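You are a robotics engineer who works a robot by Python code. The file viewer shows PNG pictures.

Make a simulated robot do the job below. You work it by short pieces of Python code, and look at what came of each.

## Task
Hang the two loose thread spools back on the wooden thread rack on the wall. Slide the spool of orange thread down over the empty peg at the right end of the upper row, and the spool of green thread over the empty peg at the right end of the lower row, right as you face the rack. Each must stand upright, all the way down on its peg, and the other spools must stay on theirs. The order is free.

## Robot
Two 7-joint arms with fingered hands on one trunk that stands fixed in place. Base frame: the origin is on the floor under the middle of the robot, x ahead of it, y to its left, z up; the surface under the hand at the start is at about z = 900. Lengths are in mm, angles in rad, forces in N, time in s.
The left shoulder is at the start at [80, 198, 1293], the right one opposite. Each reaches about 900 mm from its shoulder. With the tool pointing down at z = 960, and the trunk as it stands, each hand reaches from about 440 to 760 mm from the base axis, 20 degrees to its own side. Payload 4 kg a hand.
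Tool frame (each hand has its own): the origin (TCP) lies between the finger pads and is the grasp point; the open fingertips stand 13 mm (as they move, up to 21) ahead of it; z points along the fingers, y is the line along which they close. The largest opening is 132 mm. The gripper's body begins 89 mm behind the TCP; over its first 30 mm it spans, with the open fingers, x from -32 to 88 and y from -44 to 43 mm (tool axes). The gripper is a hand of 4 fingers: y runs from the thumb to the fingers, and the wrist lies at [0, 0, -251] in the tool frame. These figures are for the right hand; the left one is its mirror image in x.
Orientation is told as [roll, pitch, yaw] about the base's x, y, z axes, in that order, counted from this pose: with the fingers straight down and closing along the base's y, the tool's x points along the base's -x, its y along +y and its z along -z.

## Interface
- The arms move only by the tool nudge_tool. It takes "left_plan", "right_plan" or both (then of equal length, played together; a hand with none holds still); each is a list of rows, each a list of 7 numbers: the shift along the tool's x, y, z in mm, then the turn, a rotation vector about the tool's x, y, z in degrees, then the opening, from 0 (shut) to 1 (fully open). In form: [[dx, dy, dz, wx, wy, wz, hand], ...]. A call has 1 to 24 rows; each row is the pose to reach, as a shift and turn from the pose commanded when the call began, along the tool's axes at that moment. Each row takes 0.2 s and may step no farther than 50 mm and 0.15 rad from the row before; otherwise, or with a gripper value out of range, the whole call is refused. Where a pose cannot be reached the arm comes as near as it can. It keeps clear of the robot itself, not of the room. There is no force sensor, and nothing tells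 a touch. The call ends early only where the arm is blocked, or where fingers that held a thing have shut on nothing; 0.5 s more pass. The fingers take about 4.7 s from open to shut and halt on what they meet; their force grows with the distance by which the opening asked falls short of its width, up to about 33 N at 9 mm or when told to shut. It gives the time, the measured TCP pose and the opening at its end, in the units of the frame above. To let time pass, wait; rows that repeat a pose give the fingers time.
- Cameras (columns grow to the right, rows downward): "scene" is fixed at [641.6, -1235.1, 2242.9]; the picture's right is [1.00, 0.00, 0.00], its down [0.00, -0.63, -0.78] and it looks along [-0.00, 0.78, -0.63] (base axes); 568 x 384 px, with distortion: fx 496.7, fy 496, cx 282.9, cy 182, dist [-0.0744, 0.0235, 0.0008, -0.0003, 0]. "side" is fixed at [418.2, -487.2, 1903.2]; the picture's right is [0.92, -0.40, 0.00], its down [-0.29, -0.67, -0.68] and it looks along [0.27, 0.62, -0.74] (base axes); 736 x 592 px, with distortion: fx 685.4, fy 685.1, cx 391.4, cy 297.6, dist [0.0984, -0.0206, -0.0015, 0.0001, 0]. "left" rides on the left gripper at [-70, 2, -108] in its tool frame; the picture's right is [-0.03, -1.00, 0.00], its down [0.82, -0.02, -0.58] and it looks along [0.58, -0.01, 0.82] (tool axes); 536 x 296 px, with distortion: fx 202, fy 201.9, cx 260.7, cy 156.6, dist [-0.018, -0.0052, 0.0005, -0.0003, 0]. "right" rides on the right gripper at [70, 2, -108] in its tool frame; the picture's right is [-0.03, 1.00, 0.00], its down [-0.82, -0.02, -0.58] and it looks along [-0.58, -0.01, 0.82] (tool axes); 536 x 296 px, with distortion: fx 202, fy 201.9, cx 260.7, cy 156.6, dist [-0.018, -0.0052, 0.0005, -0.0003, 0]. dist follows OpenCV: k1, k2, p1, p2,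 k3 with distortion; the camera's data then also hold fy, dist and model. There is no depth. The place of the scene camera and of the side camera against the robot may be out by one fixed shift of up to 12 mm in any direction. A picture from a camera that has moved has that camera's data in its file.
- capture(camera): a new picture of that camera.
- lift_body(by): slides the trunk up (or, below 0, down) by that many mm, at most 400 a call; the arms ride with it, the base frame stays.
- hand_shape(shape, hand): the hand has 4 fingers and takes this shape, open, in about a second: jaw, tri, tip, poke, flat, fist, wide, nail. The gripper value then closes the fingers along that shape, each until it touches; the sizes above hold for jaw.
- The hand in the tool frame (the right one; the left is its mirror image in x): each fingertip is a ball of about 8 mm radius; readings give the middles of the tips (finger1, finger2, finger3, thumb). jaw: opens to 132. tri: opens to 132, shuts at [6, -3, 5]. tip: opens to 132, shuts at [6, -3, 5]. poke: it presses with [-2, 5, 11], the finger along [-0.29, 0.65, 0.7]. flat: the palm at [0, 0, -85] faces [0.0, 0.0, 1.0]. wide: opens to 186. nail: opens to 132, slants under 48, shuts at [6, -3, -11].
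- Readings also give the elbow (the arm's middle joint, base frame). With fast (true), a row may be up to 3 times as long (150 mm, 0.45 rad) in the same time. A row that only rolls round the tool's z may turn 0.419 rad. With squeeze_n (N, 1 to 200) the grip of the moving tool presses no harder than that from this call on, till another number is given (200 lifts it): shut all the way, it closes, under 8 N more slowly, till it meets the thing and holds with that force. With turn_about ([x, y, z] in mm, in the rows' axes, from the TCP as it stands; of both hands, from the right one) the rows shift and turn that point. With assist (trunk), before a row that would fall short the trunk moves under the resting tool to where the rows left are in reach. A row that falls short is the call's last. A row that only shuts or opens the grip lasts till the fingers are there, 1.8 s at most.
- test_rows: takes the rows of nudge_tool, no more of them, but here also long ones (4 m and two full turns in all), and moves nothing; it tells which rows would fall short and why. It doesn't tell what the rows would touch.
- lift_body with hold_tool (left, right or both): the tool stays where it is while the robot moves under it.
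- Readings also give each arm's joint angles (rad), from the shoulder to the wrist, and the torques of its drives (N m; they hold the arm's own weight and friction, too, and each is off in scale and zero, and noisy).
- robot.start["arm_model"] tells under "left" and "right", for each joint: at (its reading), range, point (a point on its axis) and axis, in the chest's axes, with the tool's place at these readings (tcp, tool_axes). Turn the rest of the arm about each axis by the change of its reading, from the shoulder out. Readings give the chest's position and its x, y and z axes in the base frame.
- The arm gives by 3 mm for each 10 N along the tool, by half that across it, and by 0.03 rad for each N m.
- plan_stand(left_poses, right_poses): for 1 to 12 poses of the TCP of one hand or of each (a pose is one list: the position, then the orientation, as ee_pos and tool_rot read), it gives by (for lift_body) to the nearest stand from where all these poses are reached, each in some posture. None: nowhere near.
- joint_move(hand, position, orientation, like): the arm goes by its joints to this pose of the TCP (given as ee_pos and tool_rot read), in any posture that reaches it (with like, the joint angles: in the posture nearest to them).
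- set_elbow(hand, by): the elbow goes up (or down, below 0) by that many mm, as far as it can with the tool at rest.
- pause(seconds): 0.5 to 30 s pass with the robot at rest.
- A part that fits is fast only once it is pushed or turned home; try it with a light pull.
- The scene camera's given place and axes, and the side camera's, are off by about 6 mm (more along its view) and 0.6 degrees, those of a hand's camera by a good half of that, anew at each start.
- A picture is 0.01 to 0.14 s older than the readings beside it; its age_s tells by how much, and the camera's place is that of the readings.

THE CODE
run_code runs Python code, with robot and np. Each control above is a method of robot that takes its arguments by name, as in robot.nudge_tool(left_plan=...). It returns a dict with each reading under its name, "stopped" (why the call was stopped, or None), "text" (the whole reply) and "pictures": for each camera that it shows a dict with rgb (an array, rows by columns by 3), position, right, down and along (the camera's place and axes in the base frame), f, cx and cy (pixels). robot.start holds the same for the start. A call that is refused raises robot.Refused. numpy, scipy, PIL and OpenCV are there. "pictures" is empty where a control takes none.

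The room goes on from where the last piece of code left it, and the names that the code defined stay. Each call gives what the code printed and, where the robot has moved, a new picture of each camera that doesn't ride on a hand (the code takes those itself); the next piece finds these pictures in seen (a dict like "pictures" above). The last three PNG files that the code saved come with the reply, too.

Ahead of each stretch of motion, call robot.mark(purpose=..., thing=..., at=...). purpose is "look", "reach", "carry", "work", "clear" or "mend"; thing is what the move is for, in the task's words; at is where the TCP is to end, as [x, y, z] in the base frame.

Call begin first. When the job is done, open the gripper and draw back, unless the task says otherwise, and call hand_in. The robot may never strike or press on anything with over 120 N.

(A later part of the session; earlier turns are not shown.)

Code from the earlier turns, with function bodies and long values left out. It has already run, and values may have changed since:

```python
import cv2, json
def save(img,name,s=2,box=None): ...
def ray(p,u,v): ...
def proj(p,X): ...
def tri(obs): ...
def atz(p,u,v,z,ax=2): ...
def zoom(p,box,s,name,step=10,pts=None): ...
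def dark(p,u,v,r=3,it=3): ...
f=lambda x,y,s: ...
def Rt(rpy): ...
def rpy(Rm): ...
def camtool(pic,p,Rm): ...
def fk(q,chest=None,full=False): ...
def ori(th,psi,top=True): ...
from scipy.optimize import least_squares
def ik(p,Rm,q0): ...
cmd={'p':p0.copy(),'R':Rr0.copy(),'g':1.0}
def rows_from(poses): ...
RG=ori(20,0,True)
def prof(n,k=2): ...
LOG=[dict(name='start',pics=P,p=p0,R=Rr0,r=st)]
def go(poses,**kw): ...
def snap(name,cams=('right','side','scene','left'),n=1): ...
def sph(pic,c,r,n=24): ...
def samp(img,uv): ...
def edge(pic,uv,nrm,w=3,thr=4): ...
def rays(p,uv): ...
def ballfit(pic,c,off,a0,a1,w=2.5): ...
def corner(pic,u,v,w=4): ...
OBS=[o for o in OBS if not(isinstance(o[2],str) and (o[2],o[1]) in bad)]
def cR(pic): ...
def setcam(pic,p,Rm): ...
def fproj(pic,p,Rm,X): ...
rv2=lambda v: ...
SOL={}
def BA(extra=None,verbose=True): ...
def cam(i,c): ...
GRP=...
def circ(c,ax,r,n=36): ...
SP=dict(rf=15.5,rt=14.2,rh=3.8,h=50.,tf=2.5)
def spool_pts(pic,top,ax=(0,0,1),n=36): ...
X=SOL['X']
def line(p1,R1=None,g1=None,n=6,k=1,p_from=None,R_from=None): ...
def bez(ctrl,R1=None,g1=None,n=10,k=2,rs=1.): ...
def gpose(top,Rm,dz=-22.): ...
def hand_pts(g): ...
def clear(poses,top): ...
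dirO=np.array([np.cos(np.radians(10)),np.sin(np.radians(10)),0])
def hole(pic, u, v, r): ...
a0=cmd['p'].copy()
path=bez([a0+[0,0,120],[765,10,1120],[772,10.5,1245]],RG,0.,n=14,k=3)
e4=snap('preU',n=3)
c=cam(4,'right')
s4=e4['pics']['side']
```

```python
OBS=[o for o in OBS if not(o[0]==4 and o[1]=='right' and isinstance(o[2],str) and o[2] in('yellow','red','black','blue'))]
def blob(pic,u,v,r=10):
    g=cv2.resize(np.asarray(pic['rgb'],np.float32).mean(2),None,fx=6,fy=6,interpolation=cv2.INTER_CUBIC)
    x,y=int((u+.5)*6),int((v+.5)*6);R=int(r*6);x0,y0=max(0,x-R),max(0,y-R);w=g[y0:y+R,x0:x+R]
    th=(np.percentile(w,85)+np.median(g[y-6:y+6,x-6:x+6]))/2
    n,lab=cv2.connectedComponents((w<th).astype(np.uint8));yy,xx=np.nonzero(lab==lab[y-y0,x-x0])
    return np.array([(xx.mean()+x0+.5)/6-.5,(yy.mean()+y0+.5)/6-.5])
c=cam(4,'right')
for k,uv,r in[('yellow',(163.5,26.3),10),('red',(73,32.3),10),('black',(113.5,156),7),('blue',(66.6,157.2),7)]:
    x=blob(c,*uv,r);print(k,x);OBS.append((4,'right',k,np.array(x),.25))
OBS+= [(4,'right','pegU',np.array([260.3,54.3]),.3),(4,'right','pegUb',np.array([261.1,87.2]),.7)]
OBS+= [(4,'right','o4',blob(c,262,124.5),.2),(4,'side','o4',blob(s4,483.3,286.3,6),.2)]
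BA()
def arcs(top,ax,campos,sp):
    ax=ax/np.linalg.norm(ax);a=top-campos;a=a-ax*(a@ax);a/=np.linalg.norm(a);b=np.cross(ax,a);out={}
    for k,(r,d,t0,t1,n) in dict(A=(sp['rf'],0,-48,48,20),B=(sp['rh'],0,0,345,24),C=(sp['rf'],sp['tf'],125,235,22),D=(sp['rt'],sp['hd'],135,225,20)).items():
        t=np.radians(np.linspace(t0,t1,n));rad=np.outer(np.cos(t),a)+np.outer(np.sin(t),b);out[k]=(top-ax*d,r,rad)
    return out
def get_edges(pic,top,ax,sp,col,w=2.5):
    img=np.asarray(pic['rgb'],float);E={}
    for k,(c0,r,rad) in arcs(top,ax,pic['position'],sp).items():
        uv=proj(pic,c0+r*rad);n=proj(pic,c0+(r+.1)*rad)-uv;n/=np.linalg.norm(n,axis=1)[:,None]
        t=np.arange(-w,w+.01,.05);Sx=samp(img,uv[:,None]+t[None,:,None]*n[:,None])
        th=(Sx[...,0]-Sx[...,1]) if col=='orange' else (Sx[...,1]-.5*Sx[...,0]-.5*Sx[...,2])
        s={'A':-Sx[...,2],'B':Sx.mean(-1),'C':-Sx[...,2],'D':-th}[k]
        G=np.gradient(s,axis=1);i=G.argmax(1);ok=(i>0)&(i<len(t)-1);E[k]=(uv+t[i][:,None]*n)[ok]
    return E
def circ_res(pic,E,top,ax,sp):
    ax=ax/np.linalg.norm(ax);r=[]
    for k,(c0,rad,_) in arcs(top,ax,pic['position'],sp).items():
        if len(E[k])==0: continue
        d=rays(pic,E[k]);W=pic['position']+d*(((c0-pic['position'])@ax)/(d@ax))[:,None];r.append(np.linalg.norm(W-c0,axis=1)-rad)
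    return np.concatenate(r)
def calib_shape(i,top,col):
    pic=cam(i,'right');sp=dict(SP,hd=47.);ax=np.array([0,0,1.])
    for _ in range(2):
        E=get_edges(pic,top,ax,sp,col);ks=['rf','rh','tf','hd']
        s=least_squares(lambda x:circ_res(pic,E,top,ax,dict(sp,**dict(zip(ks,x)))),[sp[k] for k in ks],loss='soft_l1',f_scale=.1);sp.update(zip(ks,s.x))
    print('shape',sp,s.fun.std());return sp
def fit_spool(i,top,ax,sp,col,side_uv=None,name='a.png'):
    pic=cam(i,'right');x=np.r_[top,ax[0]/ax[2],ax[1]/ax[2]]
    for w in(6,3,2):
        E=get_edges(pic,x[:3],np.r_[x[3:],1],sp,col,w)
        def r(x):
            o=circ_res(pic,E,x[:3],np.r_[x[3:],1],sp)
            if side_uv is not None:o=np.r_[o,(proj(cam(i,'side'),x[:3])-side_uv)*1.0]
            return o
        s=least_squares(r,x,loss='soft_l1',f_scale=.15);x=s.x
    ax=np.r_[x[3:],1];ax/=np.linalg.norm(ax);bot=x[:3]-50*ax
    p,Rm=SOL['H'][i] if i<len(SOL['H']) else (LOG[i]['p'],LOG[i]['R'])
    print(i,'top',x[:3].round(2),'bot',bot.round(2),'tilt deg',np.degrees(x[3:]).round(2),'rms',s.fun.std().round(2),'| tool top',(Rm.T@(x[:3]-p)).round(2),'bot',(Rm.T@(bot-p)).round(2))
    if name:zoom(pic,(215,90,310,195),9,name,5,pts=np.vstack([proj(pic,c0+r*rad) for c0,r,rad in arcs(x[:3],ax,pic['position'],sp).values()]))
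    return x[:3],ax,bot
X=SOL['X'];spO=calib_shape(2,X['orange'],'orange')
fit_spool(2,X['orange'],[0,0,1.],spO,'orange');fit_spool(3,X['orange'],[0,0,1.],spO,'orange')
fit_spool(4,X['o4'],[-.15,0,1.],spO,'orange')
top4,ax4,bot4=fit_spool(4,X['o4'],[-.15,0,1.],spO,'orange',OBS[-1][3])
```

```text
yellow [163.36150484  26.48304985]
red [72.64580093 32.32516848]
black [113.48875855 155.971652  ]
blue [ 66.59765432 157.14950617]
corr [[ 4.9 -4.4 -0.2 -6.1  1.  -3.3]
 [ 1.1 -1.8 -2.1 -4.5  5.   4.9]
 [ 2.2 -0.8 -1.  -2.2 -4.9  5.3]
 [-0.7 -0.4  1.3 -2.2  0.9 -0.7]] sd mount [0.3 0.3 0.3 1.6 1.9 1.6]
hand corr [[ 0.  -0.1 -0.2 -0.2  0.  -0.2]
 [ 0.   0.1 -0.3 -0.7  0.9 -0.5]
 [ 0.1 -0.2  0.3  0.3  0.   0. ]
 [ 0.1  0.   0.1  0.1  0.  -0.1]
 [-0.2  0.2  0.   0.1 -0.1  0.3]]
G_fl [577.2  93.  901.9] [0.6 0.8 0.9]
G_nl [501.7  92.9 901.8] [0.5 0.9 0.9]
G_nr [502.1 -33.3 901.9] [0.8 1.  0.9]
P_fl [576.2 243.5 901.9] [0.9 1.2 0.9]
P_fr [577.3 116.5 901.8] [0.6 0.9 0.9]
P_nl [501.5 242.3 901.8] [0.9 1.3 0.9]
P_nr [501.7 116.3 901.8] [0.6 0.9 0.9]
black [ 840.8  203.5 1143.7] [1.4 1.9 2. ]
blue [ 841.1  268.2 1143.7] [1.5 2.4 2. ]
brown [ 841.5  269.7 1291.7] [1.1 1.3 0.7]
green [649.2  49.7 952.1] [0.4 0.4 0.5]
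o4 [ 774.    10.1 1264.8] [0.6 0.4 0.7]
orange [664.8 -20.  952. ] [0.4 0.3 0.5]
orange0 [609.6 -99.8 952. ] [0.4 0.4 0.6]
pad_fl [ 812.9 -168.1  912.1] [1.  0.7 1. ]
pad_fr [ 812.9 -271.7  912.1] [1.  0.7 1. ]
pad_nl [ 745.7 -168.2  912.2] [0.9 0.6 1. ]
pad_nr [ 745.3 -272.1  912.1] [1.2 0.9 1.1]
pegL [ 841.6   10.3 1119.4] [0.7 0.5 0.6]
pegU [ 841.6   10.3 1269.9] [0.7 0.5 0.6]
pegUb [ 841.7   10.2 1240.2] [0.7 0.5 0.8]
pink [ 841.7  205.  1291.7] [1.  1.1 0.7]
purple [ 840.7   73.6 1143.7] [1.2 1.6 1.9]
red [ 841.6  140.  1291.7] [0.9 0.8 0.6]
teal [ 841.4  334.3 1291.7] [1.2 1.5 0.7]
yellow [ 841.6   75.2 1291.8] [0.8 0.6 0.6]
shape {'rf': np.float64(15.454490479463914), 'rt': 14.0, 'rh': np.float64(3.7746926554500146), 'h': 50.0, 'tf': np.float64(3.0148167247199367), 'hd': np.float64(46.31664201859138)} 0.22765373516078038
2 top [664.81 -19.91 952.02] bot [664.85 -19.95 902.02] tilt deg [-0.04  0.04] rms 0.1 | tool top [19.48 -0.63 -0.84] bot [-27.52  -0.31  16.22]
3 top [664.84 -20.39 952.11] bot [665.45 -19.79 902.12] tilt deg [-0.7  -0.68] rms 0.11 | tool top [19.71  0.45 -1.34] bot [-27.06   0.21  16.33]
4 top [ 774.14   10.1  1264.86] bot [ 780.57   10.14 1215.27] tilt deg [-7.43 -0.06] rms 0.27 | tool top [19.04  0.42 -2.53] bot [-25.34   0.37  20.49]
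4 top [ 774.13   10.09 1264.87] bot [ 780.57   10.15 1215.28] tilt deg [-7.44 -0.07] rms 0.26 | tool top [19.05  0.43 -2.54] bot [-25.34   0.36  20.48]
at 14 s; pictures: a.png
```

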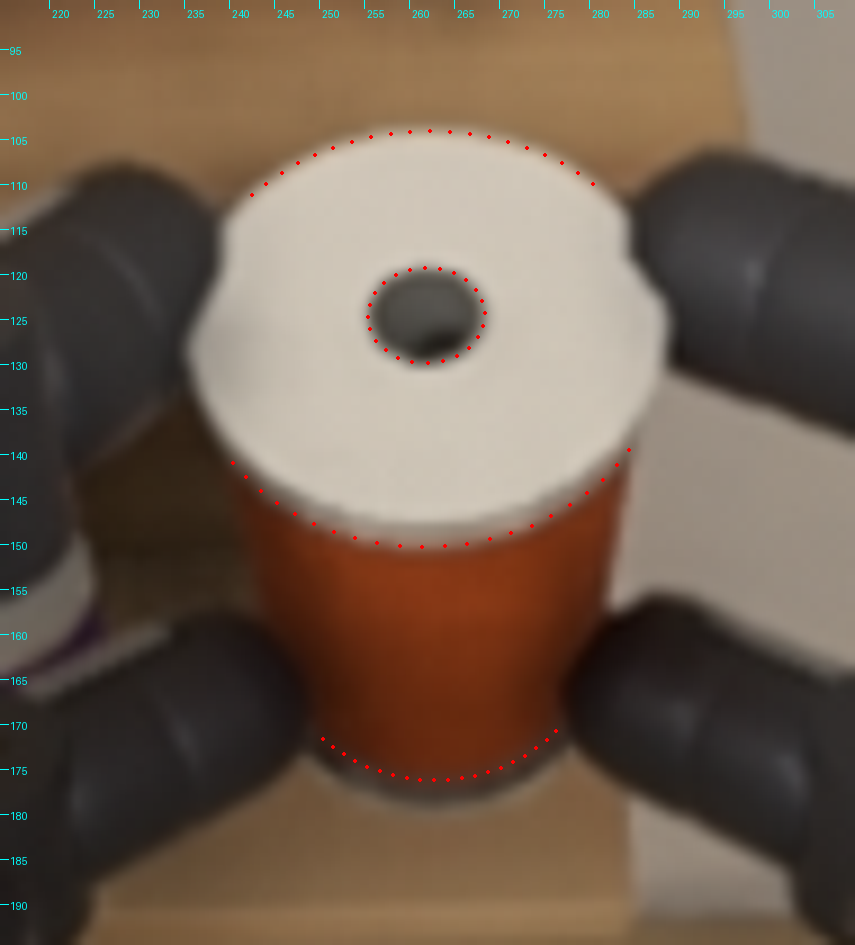

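```python
last=robot.pause(seconds=0.5);print(last['time_s'],last['right_finger_gap'],last['right_fingertips'])
e5=snap('preU2',cams=('right','side'),n=2)
top5,ax5,bot5=fit_spool(5,top4,ax4,spO,'orange')
print(blob(e5['pics']['right'],262,124.5),blob(e4['pics']['right'],262,124.5))
for e in(e4,e5):
    im=e['pics']['right']['rgb'];print(im[172:183,259:267,0].mean(1).round())
```

```text
14.4 26.3 [[17.7, 20.8, 5.1], [-17.4, 18.3, 4.1], [-18.5, -17.3, 4.7], [18.9, -20.6, 5.7]]
5 top [ 773.47    9.5  1265.11] bot [ 779.9     9.57 1215.52] tilt deg [-7.43 -0.09] rms 0.25 | tool top [19.    0.43 -2.49] bot [-25.38   0.31  20.54]
[261.90225708 124.73877837] [261.89413957 124.71087398]
[100. 100.  99.  94.  86.  75.  74.  96. 116. 121. 123.]
[104. 103. 102.  98.  89.  77.  76. 100. 121. 124. 127.]
at 14 s; pictures: scene, side, a.png
```

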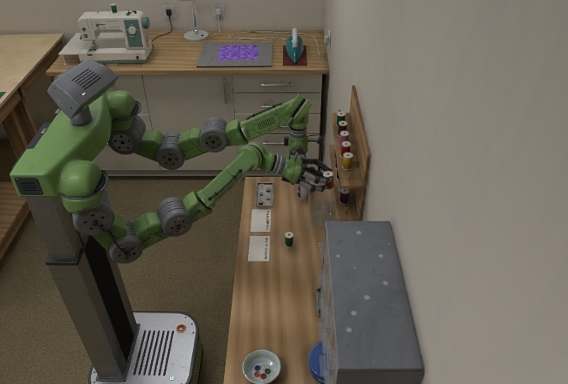

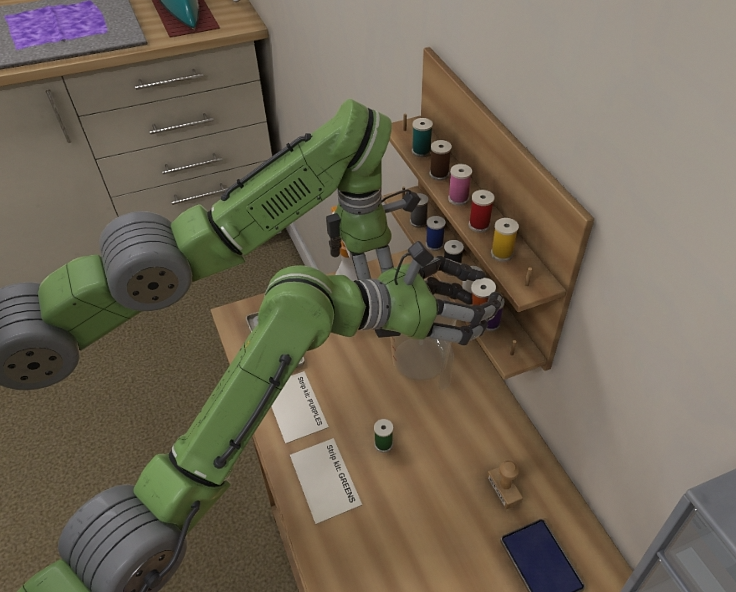

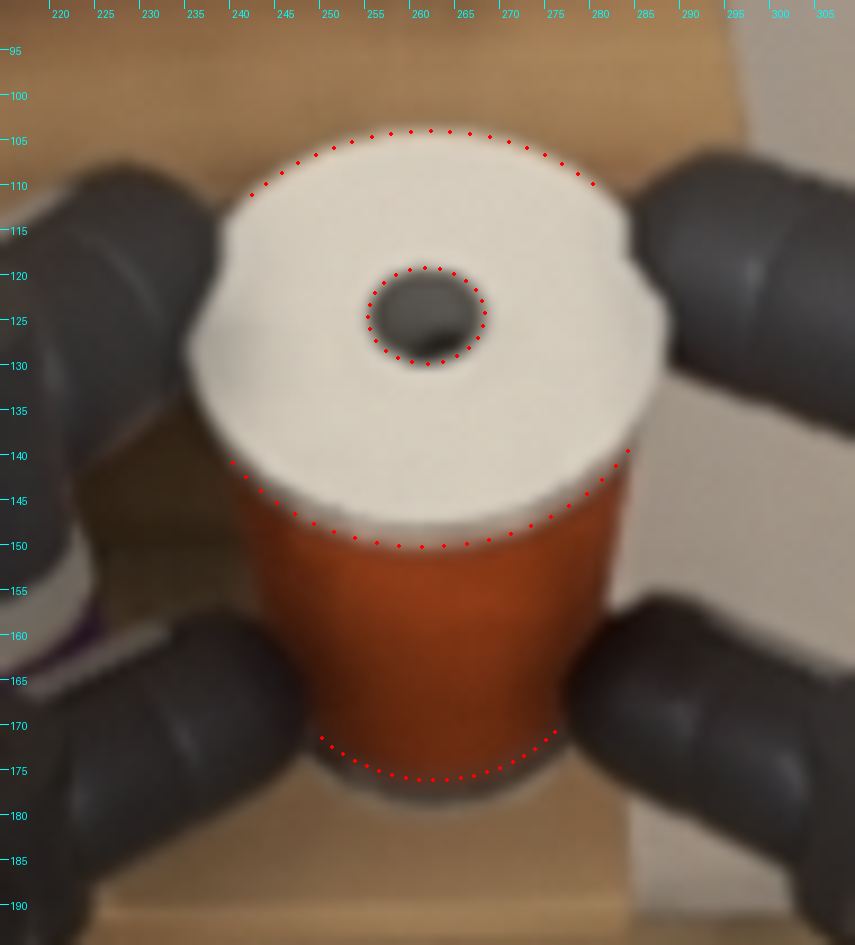

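```python
LOG.pop()
CT4=camtool(cam(4,'right'),*SOL['H'][4]);CT2=camtool(cam(2,'right'),*SOL['H'][2])
print('thumb j3 shut',atz(CT4,203,124.5,26,0),'f3',atz(CT4,209,173,-10,0),'open .36',atz(CT2,184.5,125.5,26,0),atz(CT2,190,174,-10,0))
p4,R4=SOL['H'][4];botT=R4.T@(bot4-p4);axT=R4.T@ax4;topT=R4.T@(top4-p4)
def upright(axT,psi):
    Rm=ori(20,psi);a=Rm@axT;v=np.cross(a,[0,0,1.]);return rv2(v/np.linalg.norm(v)*np.arcsin(np.linalg.norm(v)))@Rm
for psi in(0,8,12,15):
    RU=upright(axT,psi);pd=X['pegU']+[0,0,-28]-RU@botT
    print(psi,pd.round(1),[clear([(pd,RU,g)],X['yellow']) for g in(.19,.3,.36)],ik(pd,RU,np.array(last['right_joint angles']))[0].round(2))
print(p4-cmd['p'])
```

```text
thumb j3 shut [ 26.  -29.9 -14.5] f3 [-10.  -34.1 -10.5] open .36 [ 26.  -39.4 -15. ] [-10.  -46.1 -11.1]
0 [ 835.1   10.7 1273.8] [np.float64(6.1), np.float64(2.5), np.float64(0.6)] [-0.37  0.93  0.86  0.33  2.41  1.27 -1.56]
8 [ 835.1    9.8 1273.8] [np.float64(9.8), np.float64(6.3), np.float64(4.1)] [-0.32  0.88  0.91  0.35  2.61  1.24 -1.74]
12 [ 835.1    9.3 1273.8] [np.float64(12.0), np.float64(8.2), np.float64(5.8)] [-0.29  0.86  0.92  0.36  2.72  1.24 -1.84]
15 [ 835.2    9.  1273.8] [np.float64(13.4), np.float64(9.5), np.float64(7.0)] [-0.27  0.86  0.92  0.37  2.79  1.24 -1.91]
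[-2.00094624e+00  1.64054794e-03  1.09878263e+00]
at 14 s; pictures: none, as the robot has not moved
```

```python
RU=upright(axT,10);off=p4-cmd['p']
hov=X['pegU']+[0,0,5.5]-RU@botT-off
path=bez([[785,10,hov[2]+3],[805,10,hov[2]+6],hov],RU,0.,n=8,k=3,rs=.8)
for p,Rm,g in path:print((p+off+Rm@botT).round())
last=go(path)
e5=snap('hovU',n=3)
top5,ax5,bot5=fit_spool(5,e5['p']+e5['R']@topT,e5['R']@axT,spO,'orange',name=None)
c=cam(5,'right');zoom(c,(0,30,400,270),4,'a.png',20,pts=np.vstack([spool_pts(c,X['yellow']),spool_pts(c,X['red']),proj(c,[X['pegU'],X['pegUb']])]))
c=cam(5,'side');zoom(c,(470,200,590,320),9,'b.png',pts=spool_pts(c,top5,ax5))
```

```text
[ 781.   10. 1220.]
[ 783.   10. 1230.]
[ 787.   10. 1245.]
[ 796.   11. 1263.]
[ 811.   11. 1276.]
[ 826.   10. 1277.]
[ 836.   10. 1276.]
[ 842.   10. 1275.]
stopped None
time_s 16.3
right_ee_pos [835.2, 9.6, 1307.9]
right_tool_rot [-0.008, 1.09, -2.974]
right_finger_gap 26.3
right_fingertips [[17.7, 20.8, 5.1], [-17.4, 18.3, 4.1], [-18.5, -17.3, 4.7], [18.9, -20.6, 5.7]]
right_joint angles [-0.304, 0.942, 0.911, 0.342, 2.651, 1.306, -1.817]
right_joint torques [0.83, 15.58, 10.08, 4.56, -0.47, -0.67, 0.16]
right_elbow [353.8, -112.3, 1277.5]
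left_ee_pos [681.2, 197.8, 1144.0]
chest position [5.8, 0.4, 1294.4]
cmd [ 837.1    9.5 1306.2] rot err deg [0.26 0.18 0.  ]
5 top [ 841.67   10.21 1326.04] bot [ 841.5    10.66 1276.04] tilt deg [ 0.19 -0.51] rms 0.28 | tool top [19.08  0.45 -2.65] bot [-25.29   0.17  20.39]
at 16 s; pictures: scene, side, a.png, b.png
```

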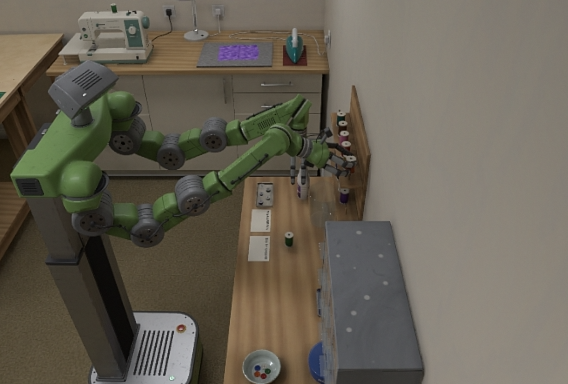

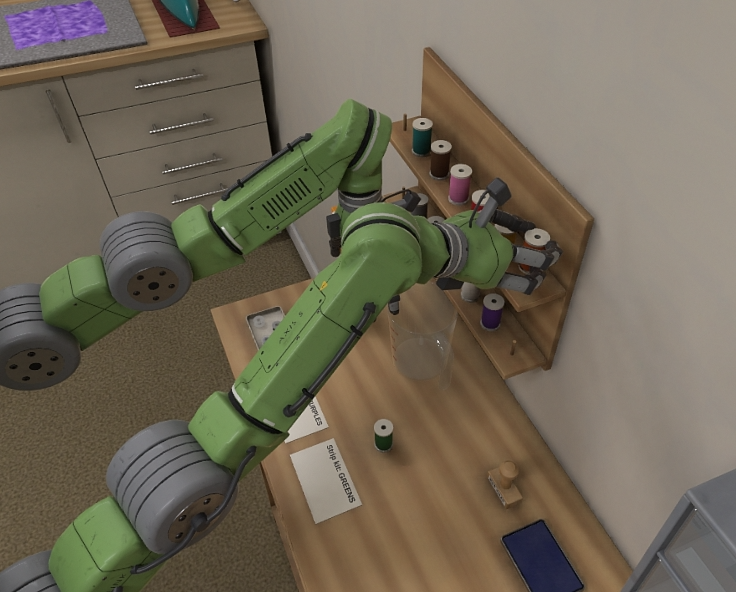

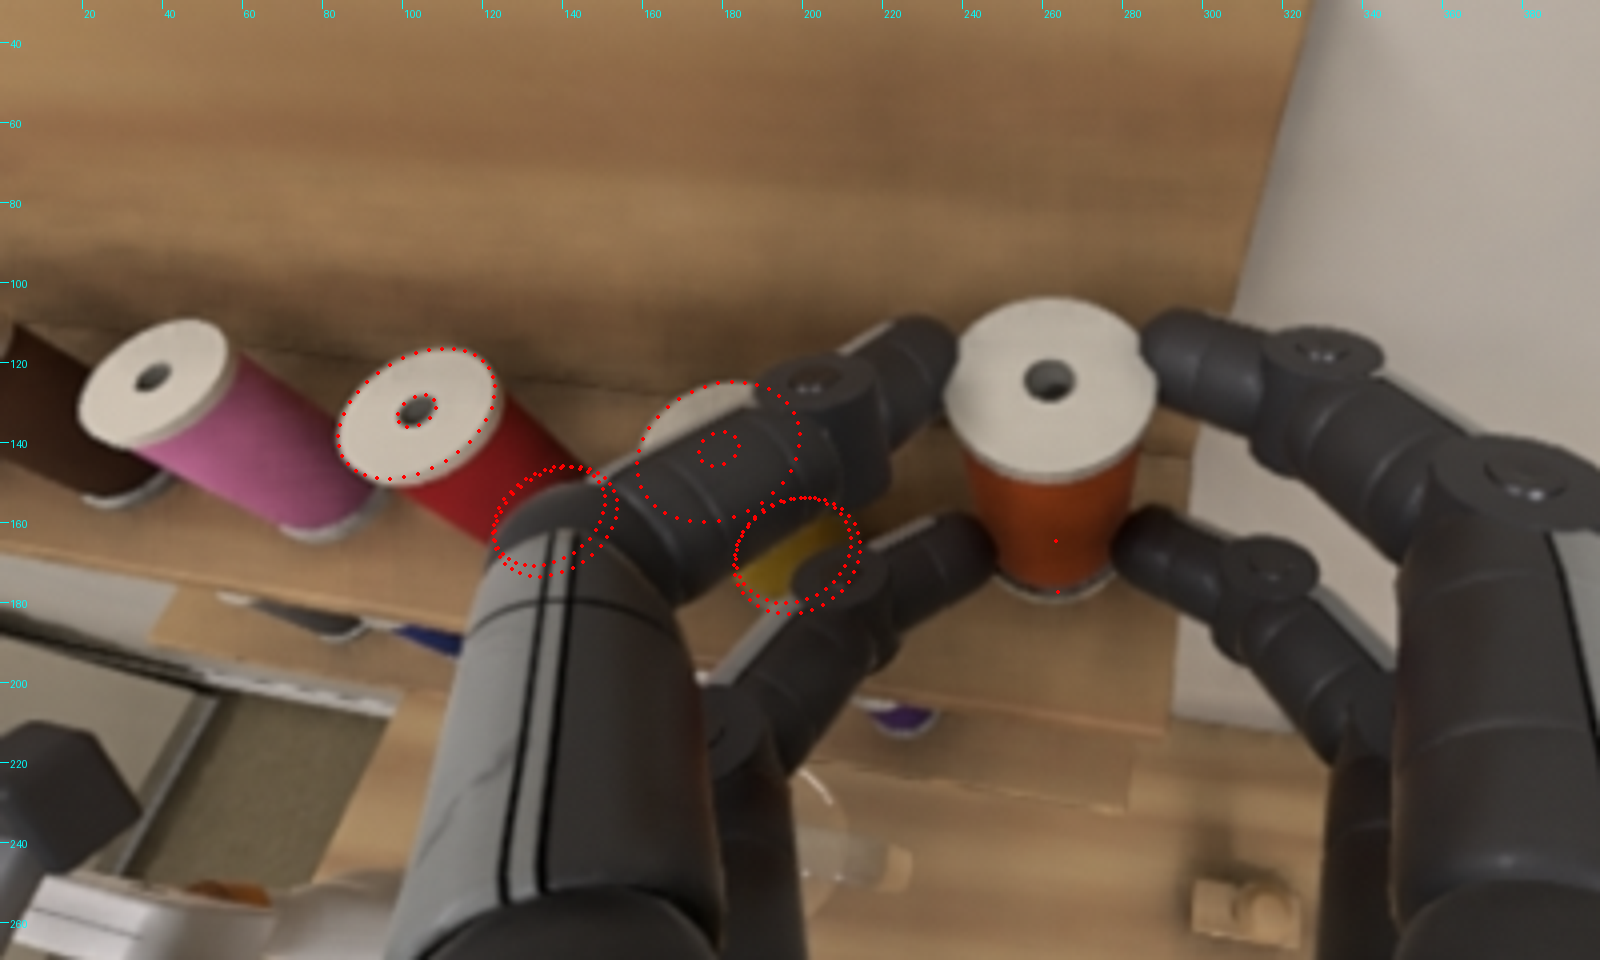

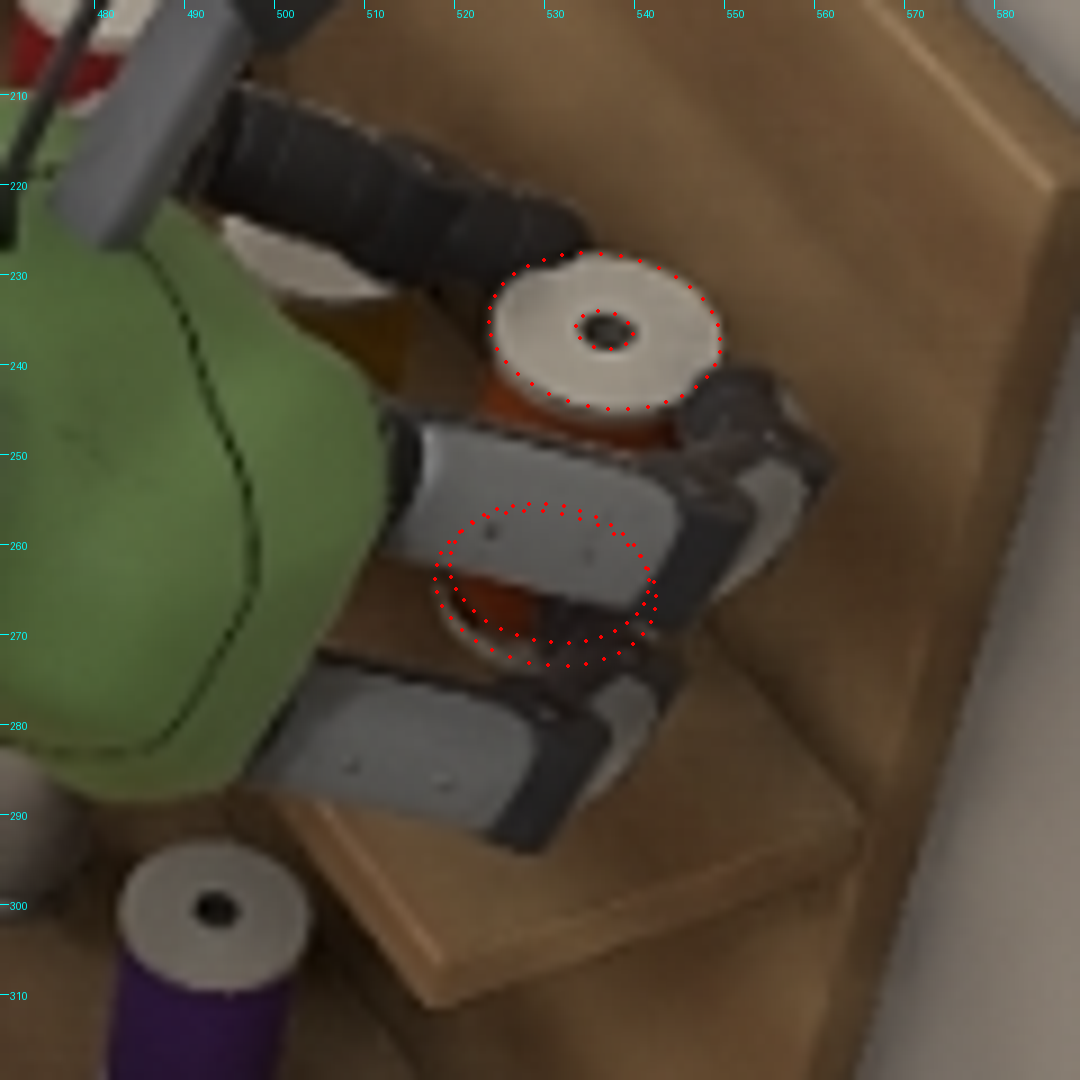

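```python
c=cam(5,'right');s5=cam(5,'side')
for k in('red','pink'): OBS.append((5,'right',k,blob(c,*proj(c,X[k]),9),.2))
OBS+=[(5,'right','o5',blob(c,262,124.5),.2),(5,'side','o5',blob(s5,*proj(s5,top5),6),.2)]
BA(verbose=False);X=SOL['X'];print({k:X[k].round(2) for k in('pegU','pegUb','yellow','red','pink','o5')})
top5,ax5,bot5=fit_spool(5,top5,ax5,spO,'orange',OBS[-1][3],name=None)
err=(X['pegU']-bot5);print('err',err.round(2))
if np.hypot(*err[:2])<1.0:
    a=cmd['p']+[err[0],err[1],0]
    last=go([(a+[0,0,-d],RU,0.) for d in(1.5,4,6.5,9,12)])
    e6=snap('inU',cams=('right','side'),n=3)
    top6,ax6,bot6=fit_spool(6,e6['p']+e6['R']@topT,e6['R']@axT,spO,'orange')
    c=cam(6,'side');zoom(c,(470,200,590,320),9,'b.png',pts=spool_pts(c,top6,ax6))
```

```text
{'pegU': array([ 844.32,   12.78, 1266.85]), 'pegUb': array([ 844.5 ,   12.76, 1236.77]), 'yellow': array([ 844.69,   78.94, 1289.  ]), 'red': array([ 844.34,  144.8 , 1288.97]), 'pink': array([ 845.29,  212.27, 1288.74]), 'o5': array([ 843.35,   10.95, 1325.05])}
5 top [ 842.51   10.74 1326.52] bot [ 842.38   11.43 1276.53] tilt deg [ 0.15 -0.79] rms 0.31 | tool top [18.91  0.39 -2.39] bot [-2.544e+01 -2.000e-02  2.069e+01]
err [ 1.94  1.36 -9.68]
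at 16 s; pictures: none, as the robot has not moved
```

```python
print(OBS[-4:]);BA()
zoom(e5['pics']['right'],(10,100,130,160),10,'a.png',pts=[o[3] for o in OBS[-4:-2]])
```

```text
[(5, 'right', 'red', array([103.64944618, 132.36768778]), 0.2), (5, 'right', 'pink', array([ 37.70609378, 124.02228489]), 0.2), (5, 'right', 'o5', array([261.87247633, 124.7715297 ]), 0.2), (5, 'side', 'o5', array([536.96787709, 236.39292365]), 0.2)]
corr [[ -1.2 -12.4  -1.    0.4  -4.9  -2.9]
 [ -1.8 -11.8   2.9  -2.6   6.3   0.9]
 [  1.8  -0.8  -1.1  -1.8  -3.5   6.7]
 [  0.    0.7   2.9  -0.9  -0.8  -1.9]] sd mount [0.3 0.3 0.3 1.6 2.  1.6]
hand corr [[ 0.1  0.  -0.2 -0.2 -0.3  0.6]
 [-0.4 -0.2 -0.6 -0.2  1.1  0.3]
 [ 0.  -0.1  0.2  0.2  0.   0.1]
 [ 0.   0.1  0.1  0.1  0.   0. ]
 [-0.1  2.6 -1.5  0.6  0.1  0.1]
 [ 0.5  0.4  0.6  1.5 -0.3 -1.9]]
G_fl [577.5  94.3 900.7] [0.6 0.8 0.9]
G_nl [501.6  94.1 900.6] [0.6 0.9 0.9]
G_nr [501.9 -33.  900.7] [0.8 1.  0.9]
P_fl [576.5 246.1 900.7] [0.9 1.3 0.9]
P_fr [577.6 118.  900.7] [0.6 0.9 0.9]
P_nl [501.3 244.8 900.7] [0.9 1.3 0.9]
P_nr [501.6 117.7 900.6] [0.6 0.9 0.9]
black [ 847.3  214.3 1134.3] [1.8 2.7 2.8]
blue [ 847.7  281.5 1134.3] [1.9 3.3 2.8]
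brown [ 845.5  278.3 1288.6] [1.  1.6 0.9]
green [649.7  50.4 951.4] [0.4 0.4 0.5]
o4 [ 775.8   12.6 1261.3] [0.6 0.8 1. ]
o5 [ 843.4   10.9 1325. ] [0.8 0.5 1. ]
orange [665.3 -19.7 951.3] [0.4 0.3 0.5]
orange0 [609.7 -99.8 951.3] [0.4 0.4 0.6]
pad_fl [ 813.8 -168.2  911.4] [1.  0.7 1. ]
pad_fr [ 813.7 -272.2  911.3] [1.  0.7 1. ]
pad_nl [ 746.3 -168.3  911.5] [0.9 0.6 1. ]
pad_nr [ 745.4 -272.3  911.4] [1.2 0.9 1.1]
pegL [ 844.4   12.7 1117.7] [0.7 0.8 0.7]
pegU [ 844.3   12.8 1266.8] [0.8 0.8 0.9]
pegUb [ 844.5   12.8 1236.8] [0.8 0.8 1.1]
pink [ 845.3  212.3 1288.7] [0.8 1.4 0.9]
purple [ 846.7   82.  1134.5] [1.7 2.3 2.8]
red [ 844.3  144.8 1289. ] [0.7 1.  0.9]
teal [ 845.7  344.5 1288.6] [1.1 1.8 0.9]
yellow [ 844.7   78.9 1289. ] [0.8 0.9 0.8]
  res (0, 'scene', 'purple') [0.83 0.33]
at 16 s; pictures: a.png
```

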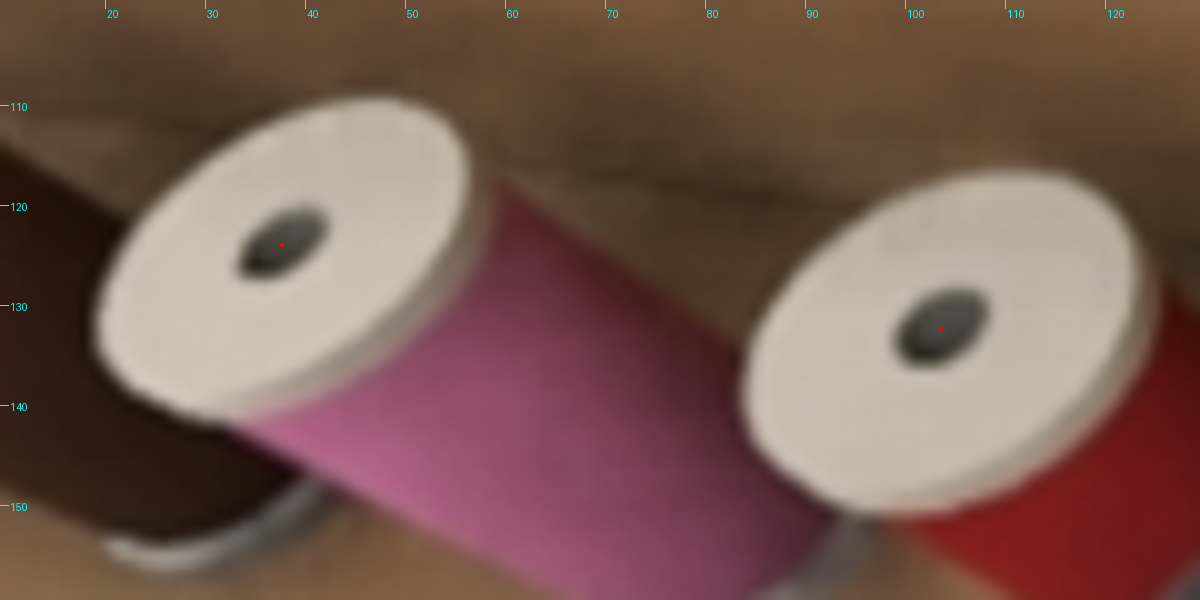

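```python
import scipy.optimize as so
def least_squares(fun,x0,**kw):
    if len(x0)>50:
        s=so.least_squares(fun,x0,method='lm',x_scale='jac');print('cost',s.cost,'n',len(s.fun)-len(x0),s.status);return s
    return so.least_squares(fun,x0,**kw)
BA();X=SOL['X']
top5,ax5,bot5=fit_spool(5,top5,ax5,spO,'orange',OBS[-1][3],name=None)
err=(X['pegU']-bot5);print('err',err.round(2))
```

```text
cost 18.98521463371527 n 145 2
corr [[ 4.5 -4.6 -0.1 -6.   0.7 -3.5]
 [ 1.3 -2.3 -1.8 -4.5  5.2  4.8]
 [ 2.1 -0.8 -1.1 -2.  -4.8  4.9]
 [-0.7 -0.4  1.4 -2.2  0.8 -0.8]] sd mount [0.3 0.3 0.3 1.5 1.8 1.4]
hand corr [[ 0.  -0.1 -0.2 -0.2  0.1 -0.3]
 [-0.   0.1 -0.3 -0.6  1.  -0.6]
 [ 0.1 -0.2  0.3  0.3  0.   0. ]
 [ 0.1  0.   0.1  0.1  0.  -0.1]
 [-0.1  0.2  0.   0.1 -0.2  0.3]
 [-0.  -0.1 -0.  -0.2  0.1  0.4]]
G_fl [577.2  93.1 901.8] [0.6 0.8 0.9]
G_nl [501.7  93.  901.7] [0.5 0.8 0.9]
G_nr [502.1 -33.3 901.7] [0.8 0.9 0.9]
P_fl [576.2 243.6 901.7] [0.9 1.2 0.9]
P_fr [577.3 116.7 901.7] [0.6 0.8 0.9]
P_nl [501.5 242.4 901.7] [0.9 1.2 0.9]
P_nr [501.7 116.4 901.7] [0.5 0.9 0.9]
black [ 841.   203.9 1143.4] [1.3 1.7 1.8]
blue [ 841.3  268.7 1143.4] [1.3 2.2 1.8]
brown [ 841.7  270.  1291.6] [0.8 1.1 0.6]
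green [649.2  49.7 952. ] [0.4 0.4 0.5]
o4 [ 774.1   10.1 1264.7] [0.5 0.4 0.7]
o5 [ 842.3   10.3 1325.3] [0.7 0.4 0.9]
orange [664.9 -19.9 951.9] [0.4 0.3 0.5]
orange0 [609.6 -99.8 951.9] [0.4 0.4 0.6]
pad_fl [ 812.9 -168.1  912.1] [1.  0.6 1. ]
pad_fr [ 812.9 -271.8  912.1] [0.9 0.6 1. ]
pad_nl [ 745.7 -168.2  912.2] [0.9 0.6 1. ]
pad_nr [ 745.4 -272.2  912. ] [1.2 0.9 1. ]
pegL [ 841.7   10.4 1119.4] [0.6 0.5 0.6]
pegU [ 841.7   10.3 1269.9] [0.6 0.4 0.6]
pegUb [ 841.8   10.2 1240.1] [0.6 0.5 0.8]
pink [ 842.   205.3 1291.5] [0.7 0.9 0.6]
purple [ 840.9   73.8 1143.4] [1.1 1.5 1.8]
red [ 841.8  140.3 1291.5] [0.6 0.6 0.5]
teal [ 841.6  334.6 1291.6] [0.9 1.3 0.6]
yellow [ 841.7   75.3 1291.7] [0.7 0.5 0.5]
5 top [ 841.96   10.23 1326.02] bot [ 841.76   10.74 1276.02] tilt deg [ 0.23 -0.58] rms 0.3 | tool top [19.01  0.47 -2.52] bot [-25.37   0.15  20.5 ]
err [-0.11 -0.41 -6.16]
at 16 s; pictures: none, as the robot has not moved
```

```python
a=cmd['p']+[-0.1,-0.3,0]
last=go([(a+[0,0,-d],RU,0.) for d in(1.5,4,6.5,9,12)])
e6=snap('inU',cams=('right','side'),n=2)
top6,ax6,bot6=fit_spool(6,e6['p']+e6['R']@topT,e6['R']@axT,spO,'orange')
sh=np.linalg.norm(e6['R'].T@(bot6-e6['p'])-botT);print('shift in grip',sh,'sunk',e5['p'][2]-e6['p'][2])
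i=6;top7,ax7=top6,ax6
if sh<0.8 and e5['p'][2]-e6['p'][2]>10.5:
    D=top5[2]-X['yellow'][2]
    last=go([(a+[0,0,-d],RU,0.) for d in(15,20,25,29,32,D-0.3)])
    e7=snap('downU',cams=('right','side'),n=2);i=7
    top7,ax7,bot7=fit_spool(7,e7['p']+e7['R']@topT,e7['R']@axT,spO,'orange')
c=cam(i,'right');zoom(c,(0,30,400,270),4,'c.png',20,pts=np.vstack([spool_pts(c,X['yellow']),spool_pts(c,X['red'])]))
c=cam(i,'side');zoom(c,(470,200,590,320),9,'b.png',pts=spool_pts(c,np.r_[X['pegU'][:2],X['yellow'][2]]))
```

```text
stopped None
time_s 17.8
right_ee_pos [834.7, 9.8, 1296.4]
right_tool_rot [-0.009, 1.094, -2.975]
right_finger_gap 26.0
right_fingertips [[17.7, 20.8, 5.1], [-18.3, 18.6, 5.7], [-18.5, -17.3, 4.7], [18.9, -20.6, 5.7]]
right_joint angles [-0.304, 0.901, 0.923, 0.363, 2.655, 1.292, -1.812]
right_joint torques [1.2, 15.44, 10.38, 4.92, -0.33, -0.7, 0.13]
right_elbow [354.3, -113.6, 1266.3]
left_ee_pos [681.0, 197.8, 1144.0]
chest position [5.6, 0.4, 1294.3]
cmd [ 837.     9.2 1294.2] rot err deg [ 0.32 -0.05 -0.  ]
6 top [ 841.08   10.32 1314.46] bot [ 841.72   11.09 1264.47] tilt deg [-0.74 -0.88] rms 0.27 | tool top [18.97  0.52 -2.63] bot [-25.1    0.08  21.  ]
shift in grip 0.6345505784797806 sunk 11.5
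stopped None
time_s 19.3
right_ee_pos [834.4, 8.9, 1274.4]
right_tool_rot [-0.009, 1.094, -2.975]
right_finger_gap 24.9
right_fingertips [[18.1, 20.5, 5.0], [-18.3, 18.6, 5.7], [-18.5, -17.3, 4.7], [18.9, -20.6, 5.7]]
right_joint angles [-0.304, 0.838, 0.935, 0.394, 2.662, 1.267, -1.799]
right_joint torques [1.4, 15.13, 9.78, 4.12, -0.35, -0.68, 0.21]
right_elbow [350.5, -114.0, 1252.8]
left_ee_pos [680.7, 197.7, 1144.2]
chest position [5.3, 0.3, 1294.3]
cmd [ 837.     9.2 1272.2] rot err deg [ 0.32 -0.05 -0.  ]
7 top [ 841.13    9.94 1292.36] bot [ 841.56   10.34 1242.36] tilt deg [-0.5  -0.46] rms 0.23 | tool top [19.08  0.07 -2.19] bot [-25.11  -0.05  21.19]
at 19 s; pictures: scene, side, a.png, c.png, b.png
```

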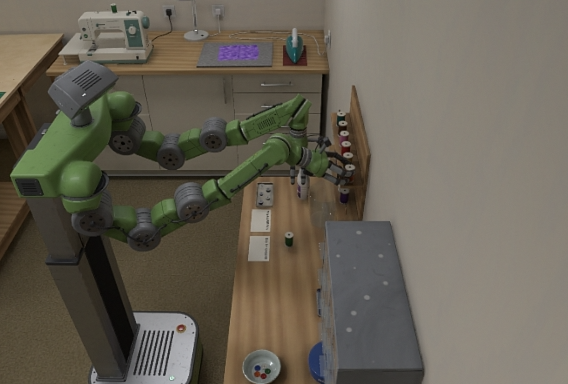

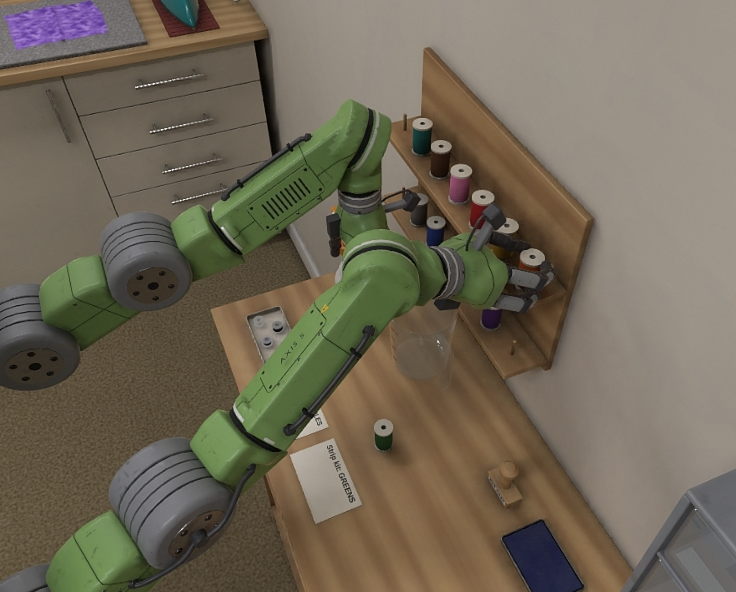

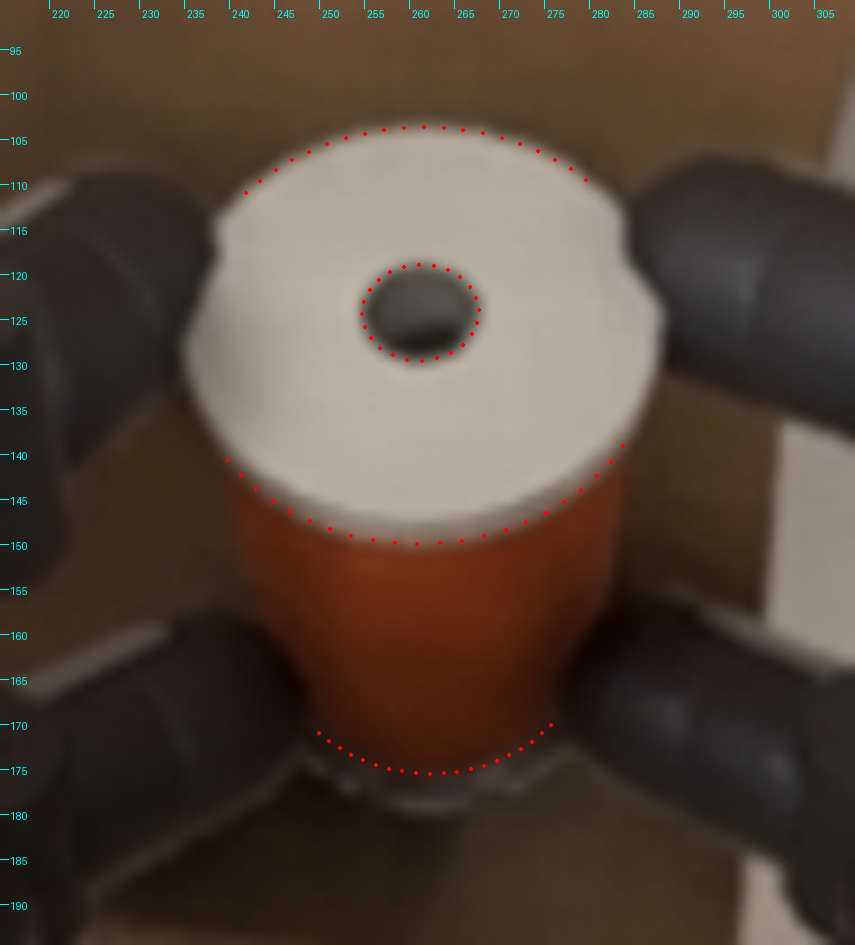

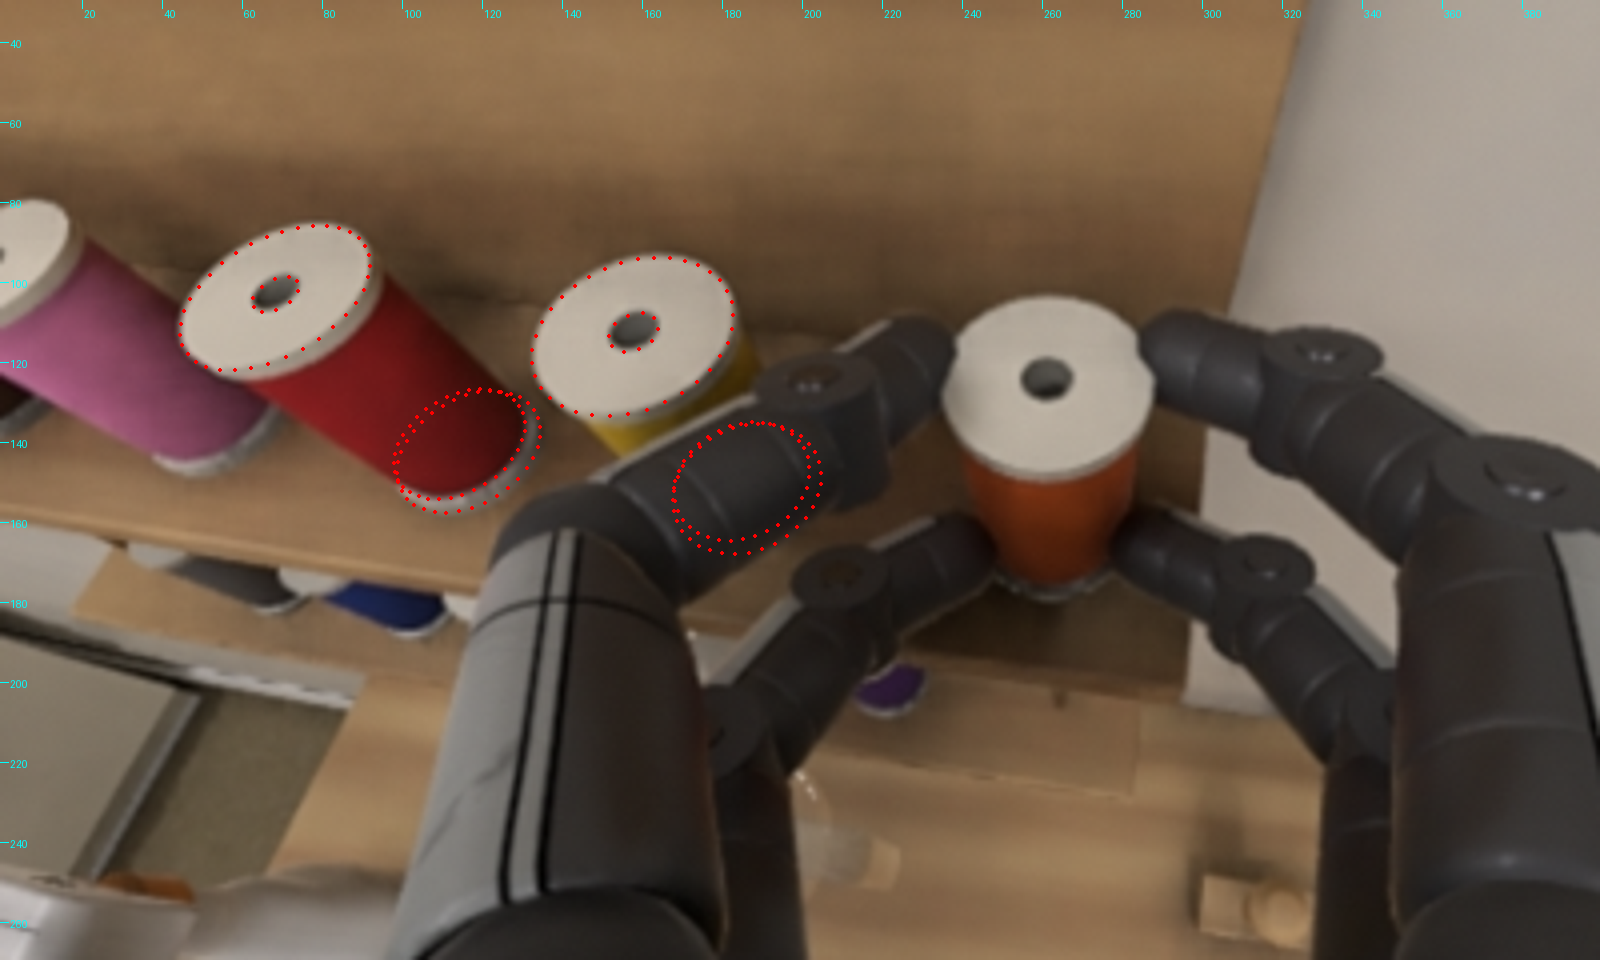

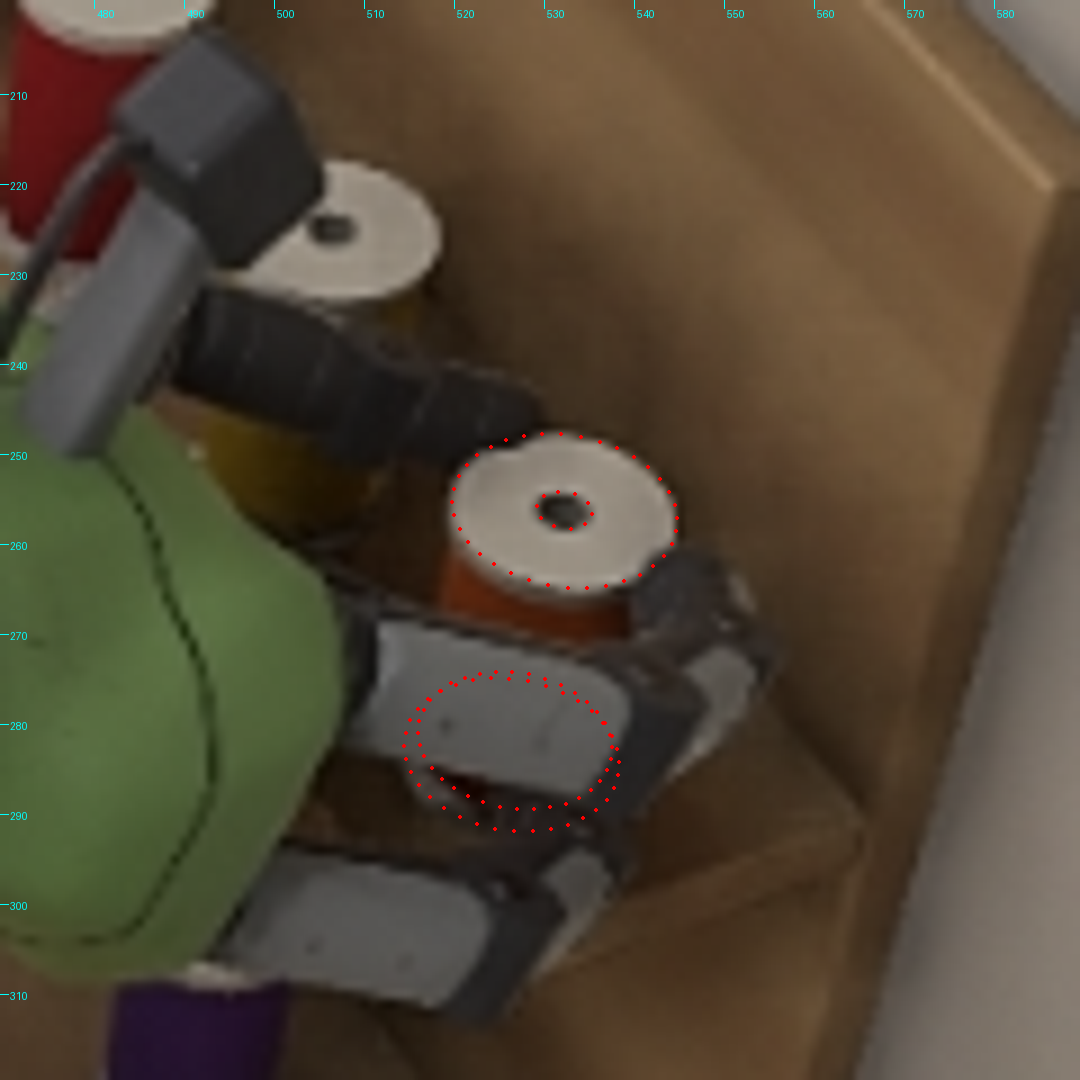

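```python
c0=cam(0,'scene');H0p,H0R=SOL['H'][0]
print('box corner in tool',[ (H0R.T@(atz(c0,318,233.5,y,1)-H0p)).round() for y in(-205,-215)])
robot.mark(purpose='clear',thing='spool of orange thread',at=[775,-1,1277])
a=cmd['p'].copy();g=0.33
last=go([(a,RU,g)]+[(a-d*dirO+[0,0,d*.05],RU,g) for d in(5,15,30,47,60)])
e8=snap('relU',cams=('right','side'),n=2)
c=cam(8,'right');zoom(c,(0,0,400,200),4,'a.png',20,pts=np.vstack([spool_pts(c,X['yellow']),spool_pts(c,np.r_[X['pegU'][:2],X['yellow'][2]])]))
s8=cam(8,'side');gu=blob(s8,383,427,6);ou=blob(s8,532,256,6);print('green px',gu,'orange px',ou,proj(s8,np.r_[X['pegU'][:2],X['yellow'][2]]))
assert np.linalg.norm(gu-[383,426.9])<1 and np.linalg.norm(ou-[532.2,256.2])<2
RGr=ori(16.5,5);dirG=np.array([np.cos(np.radians(5)),np.sin(np.radians(5)),0])
gG=gpose(X['green'],RGr,-21.3)+1.0*dirG
preG=gG-55*dirG+[0,0,22]
path=bez([[690,-12,1270],[600,15,1080],preG],RGr,0.38,n=14,k=3)
print(clear(path,X['green']),robot.test_rows(right_plan=rows_from(path))['text'])
robot.mark(purpose='reach',thing='spool of green thread',at=list(map(float,gG.round())))
last=go(path)
e9=snap('preG',n=2)
c=cam(9,'right');zoom(c,(100,40,420,240),4,'b.png',pts=spool_pts(c,X['green']))
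c=cam(9,'side');zoom(c,(440,190,600,390),6,'c.png')
```

```text
box corner in tool [array([ -53.,   -8., -106.]), array([ -52.,  -18., -116.])]
stopped None
time_s 21.8
right_ee_pos [776.6, -1.0, 1275.7]
right_tool_rot [-0.009, 1.094, -2.975]
right_finger_gap 43.5
right_fingertips [[18.2, 28.9, 5.1], [-18.0, 30.3, 5.5], [-18.4, -30.5, 5.0], [18.7, -29.6, 5.0]]
right_joint angles [-0.319, 0.541, 1.216, 0.545, 2.595, 1.436, -1.868]
right_joint torques [1.04, 13.88, 9.85, 3.92, -0.46, -0.64, 0.2]
right_elbow [310.6, -119.2, 1219.0]
left_ee_pos [680.8, 197.6, 1144.2]
chest position [5.9, 0.9, 1294.0]
cmd [ 7.7790e+02 -1.2000e+00  1.2752e+03] rot err deg [ 0.32 -0.05 -0.  ]
green px [383.06456743 426.91348601] orange px [532.30396066 256.2335194 ] [532.22142016 256.1817171 ]
38.5 every row is in reach
right fingertips at the last pose, as now bent (base frame): [[601.0, 16.0, 971.0], [591.0, 15.0, 937.0], [586.0, 74.0, 937.0], [596.0, 75.0, 972.0]]
stopped None
time_s 25.1
right_ee_pos [587.9, 44.2, 954.1]
right_tool_rot [0.006, 1.284, -3.043]
right_finger_gap 49.0
right_fingertips [[17.5, 33.1, 5.1], [-18.6, 32.6, 4.9], [-18.7, -33.1, 4.9], [19.3, -31.8, 5.1]]
right_joint angles [-0.695, -0.487, 1.016, 1.203, 1.979, 0.867, -0.826]
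right_joint torques [1.02, 5.78, 9.84, 5.17, -0.73, -0.54, 0.13]
right_elbow [109.3, -173.0, 1015.9]
left_ee_pos [680.4, 197.6, 1144.2]
chest position [3.2, 0.2, 1290.9]
cmd [590.6  44.6 954.1] rot err deg [-0.09 -0.08  0.32]
at 25 s; pictures: scene, side, a.png, b.png, c.png
```

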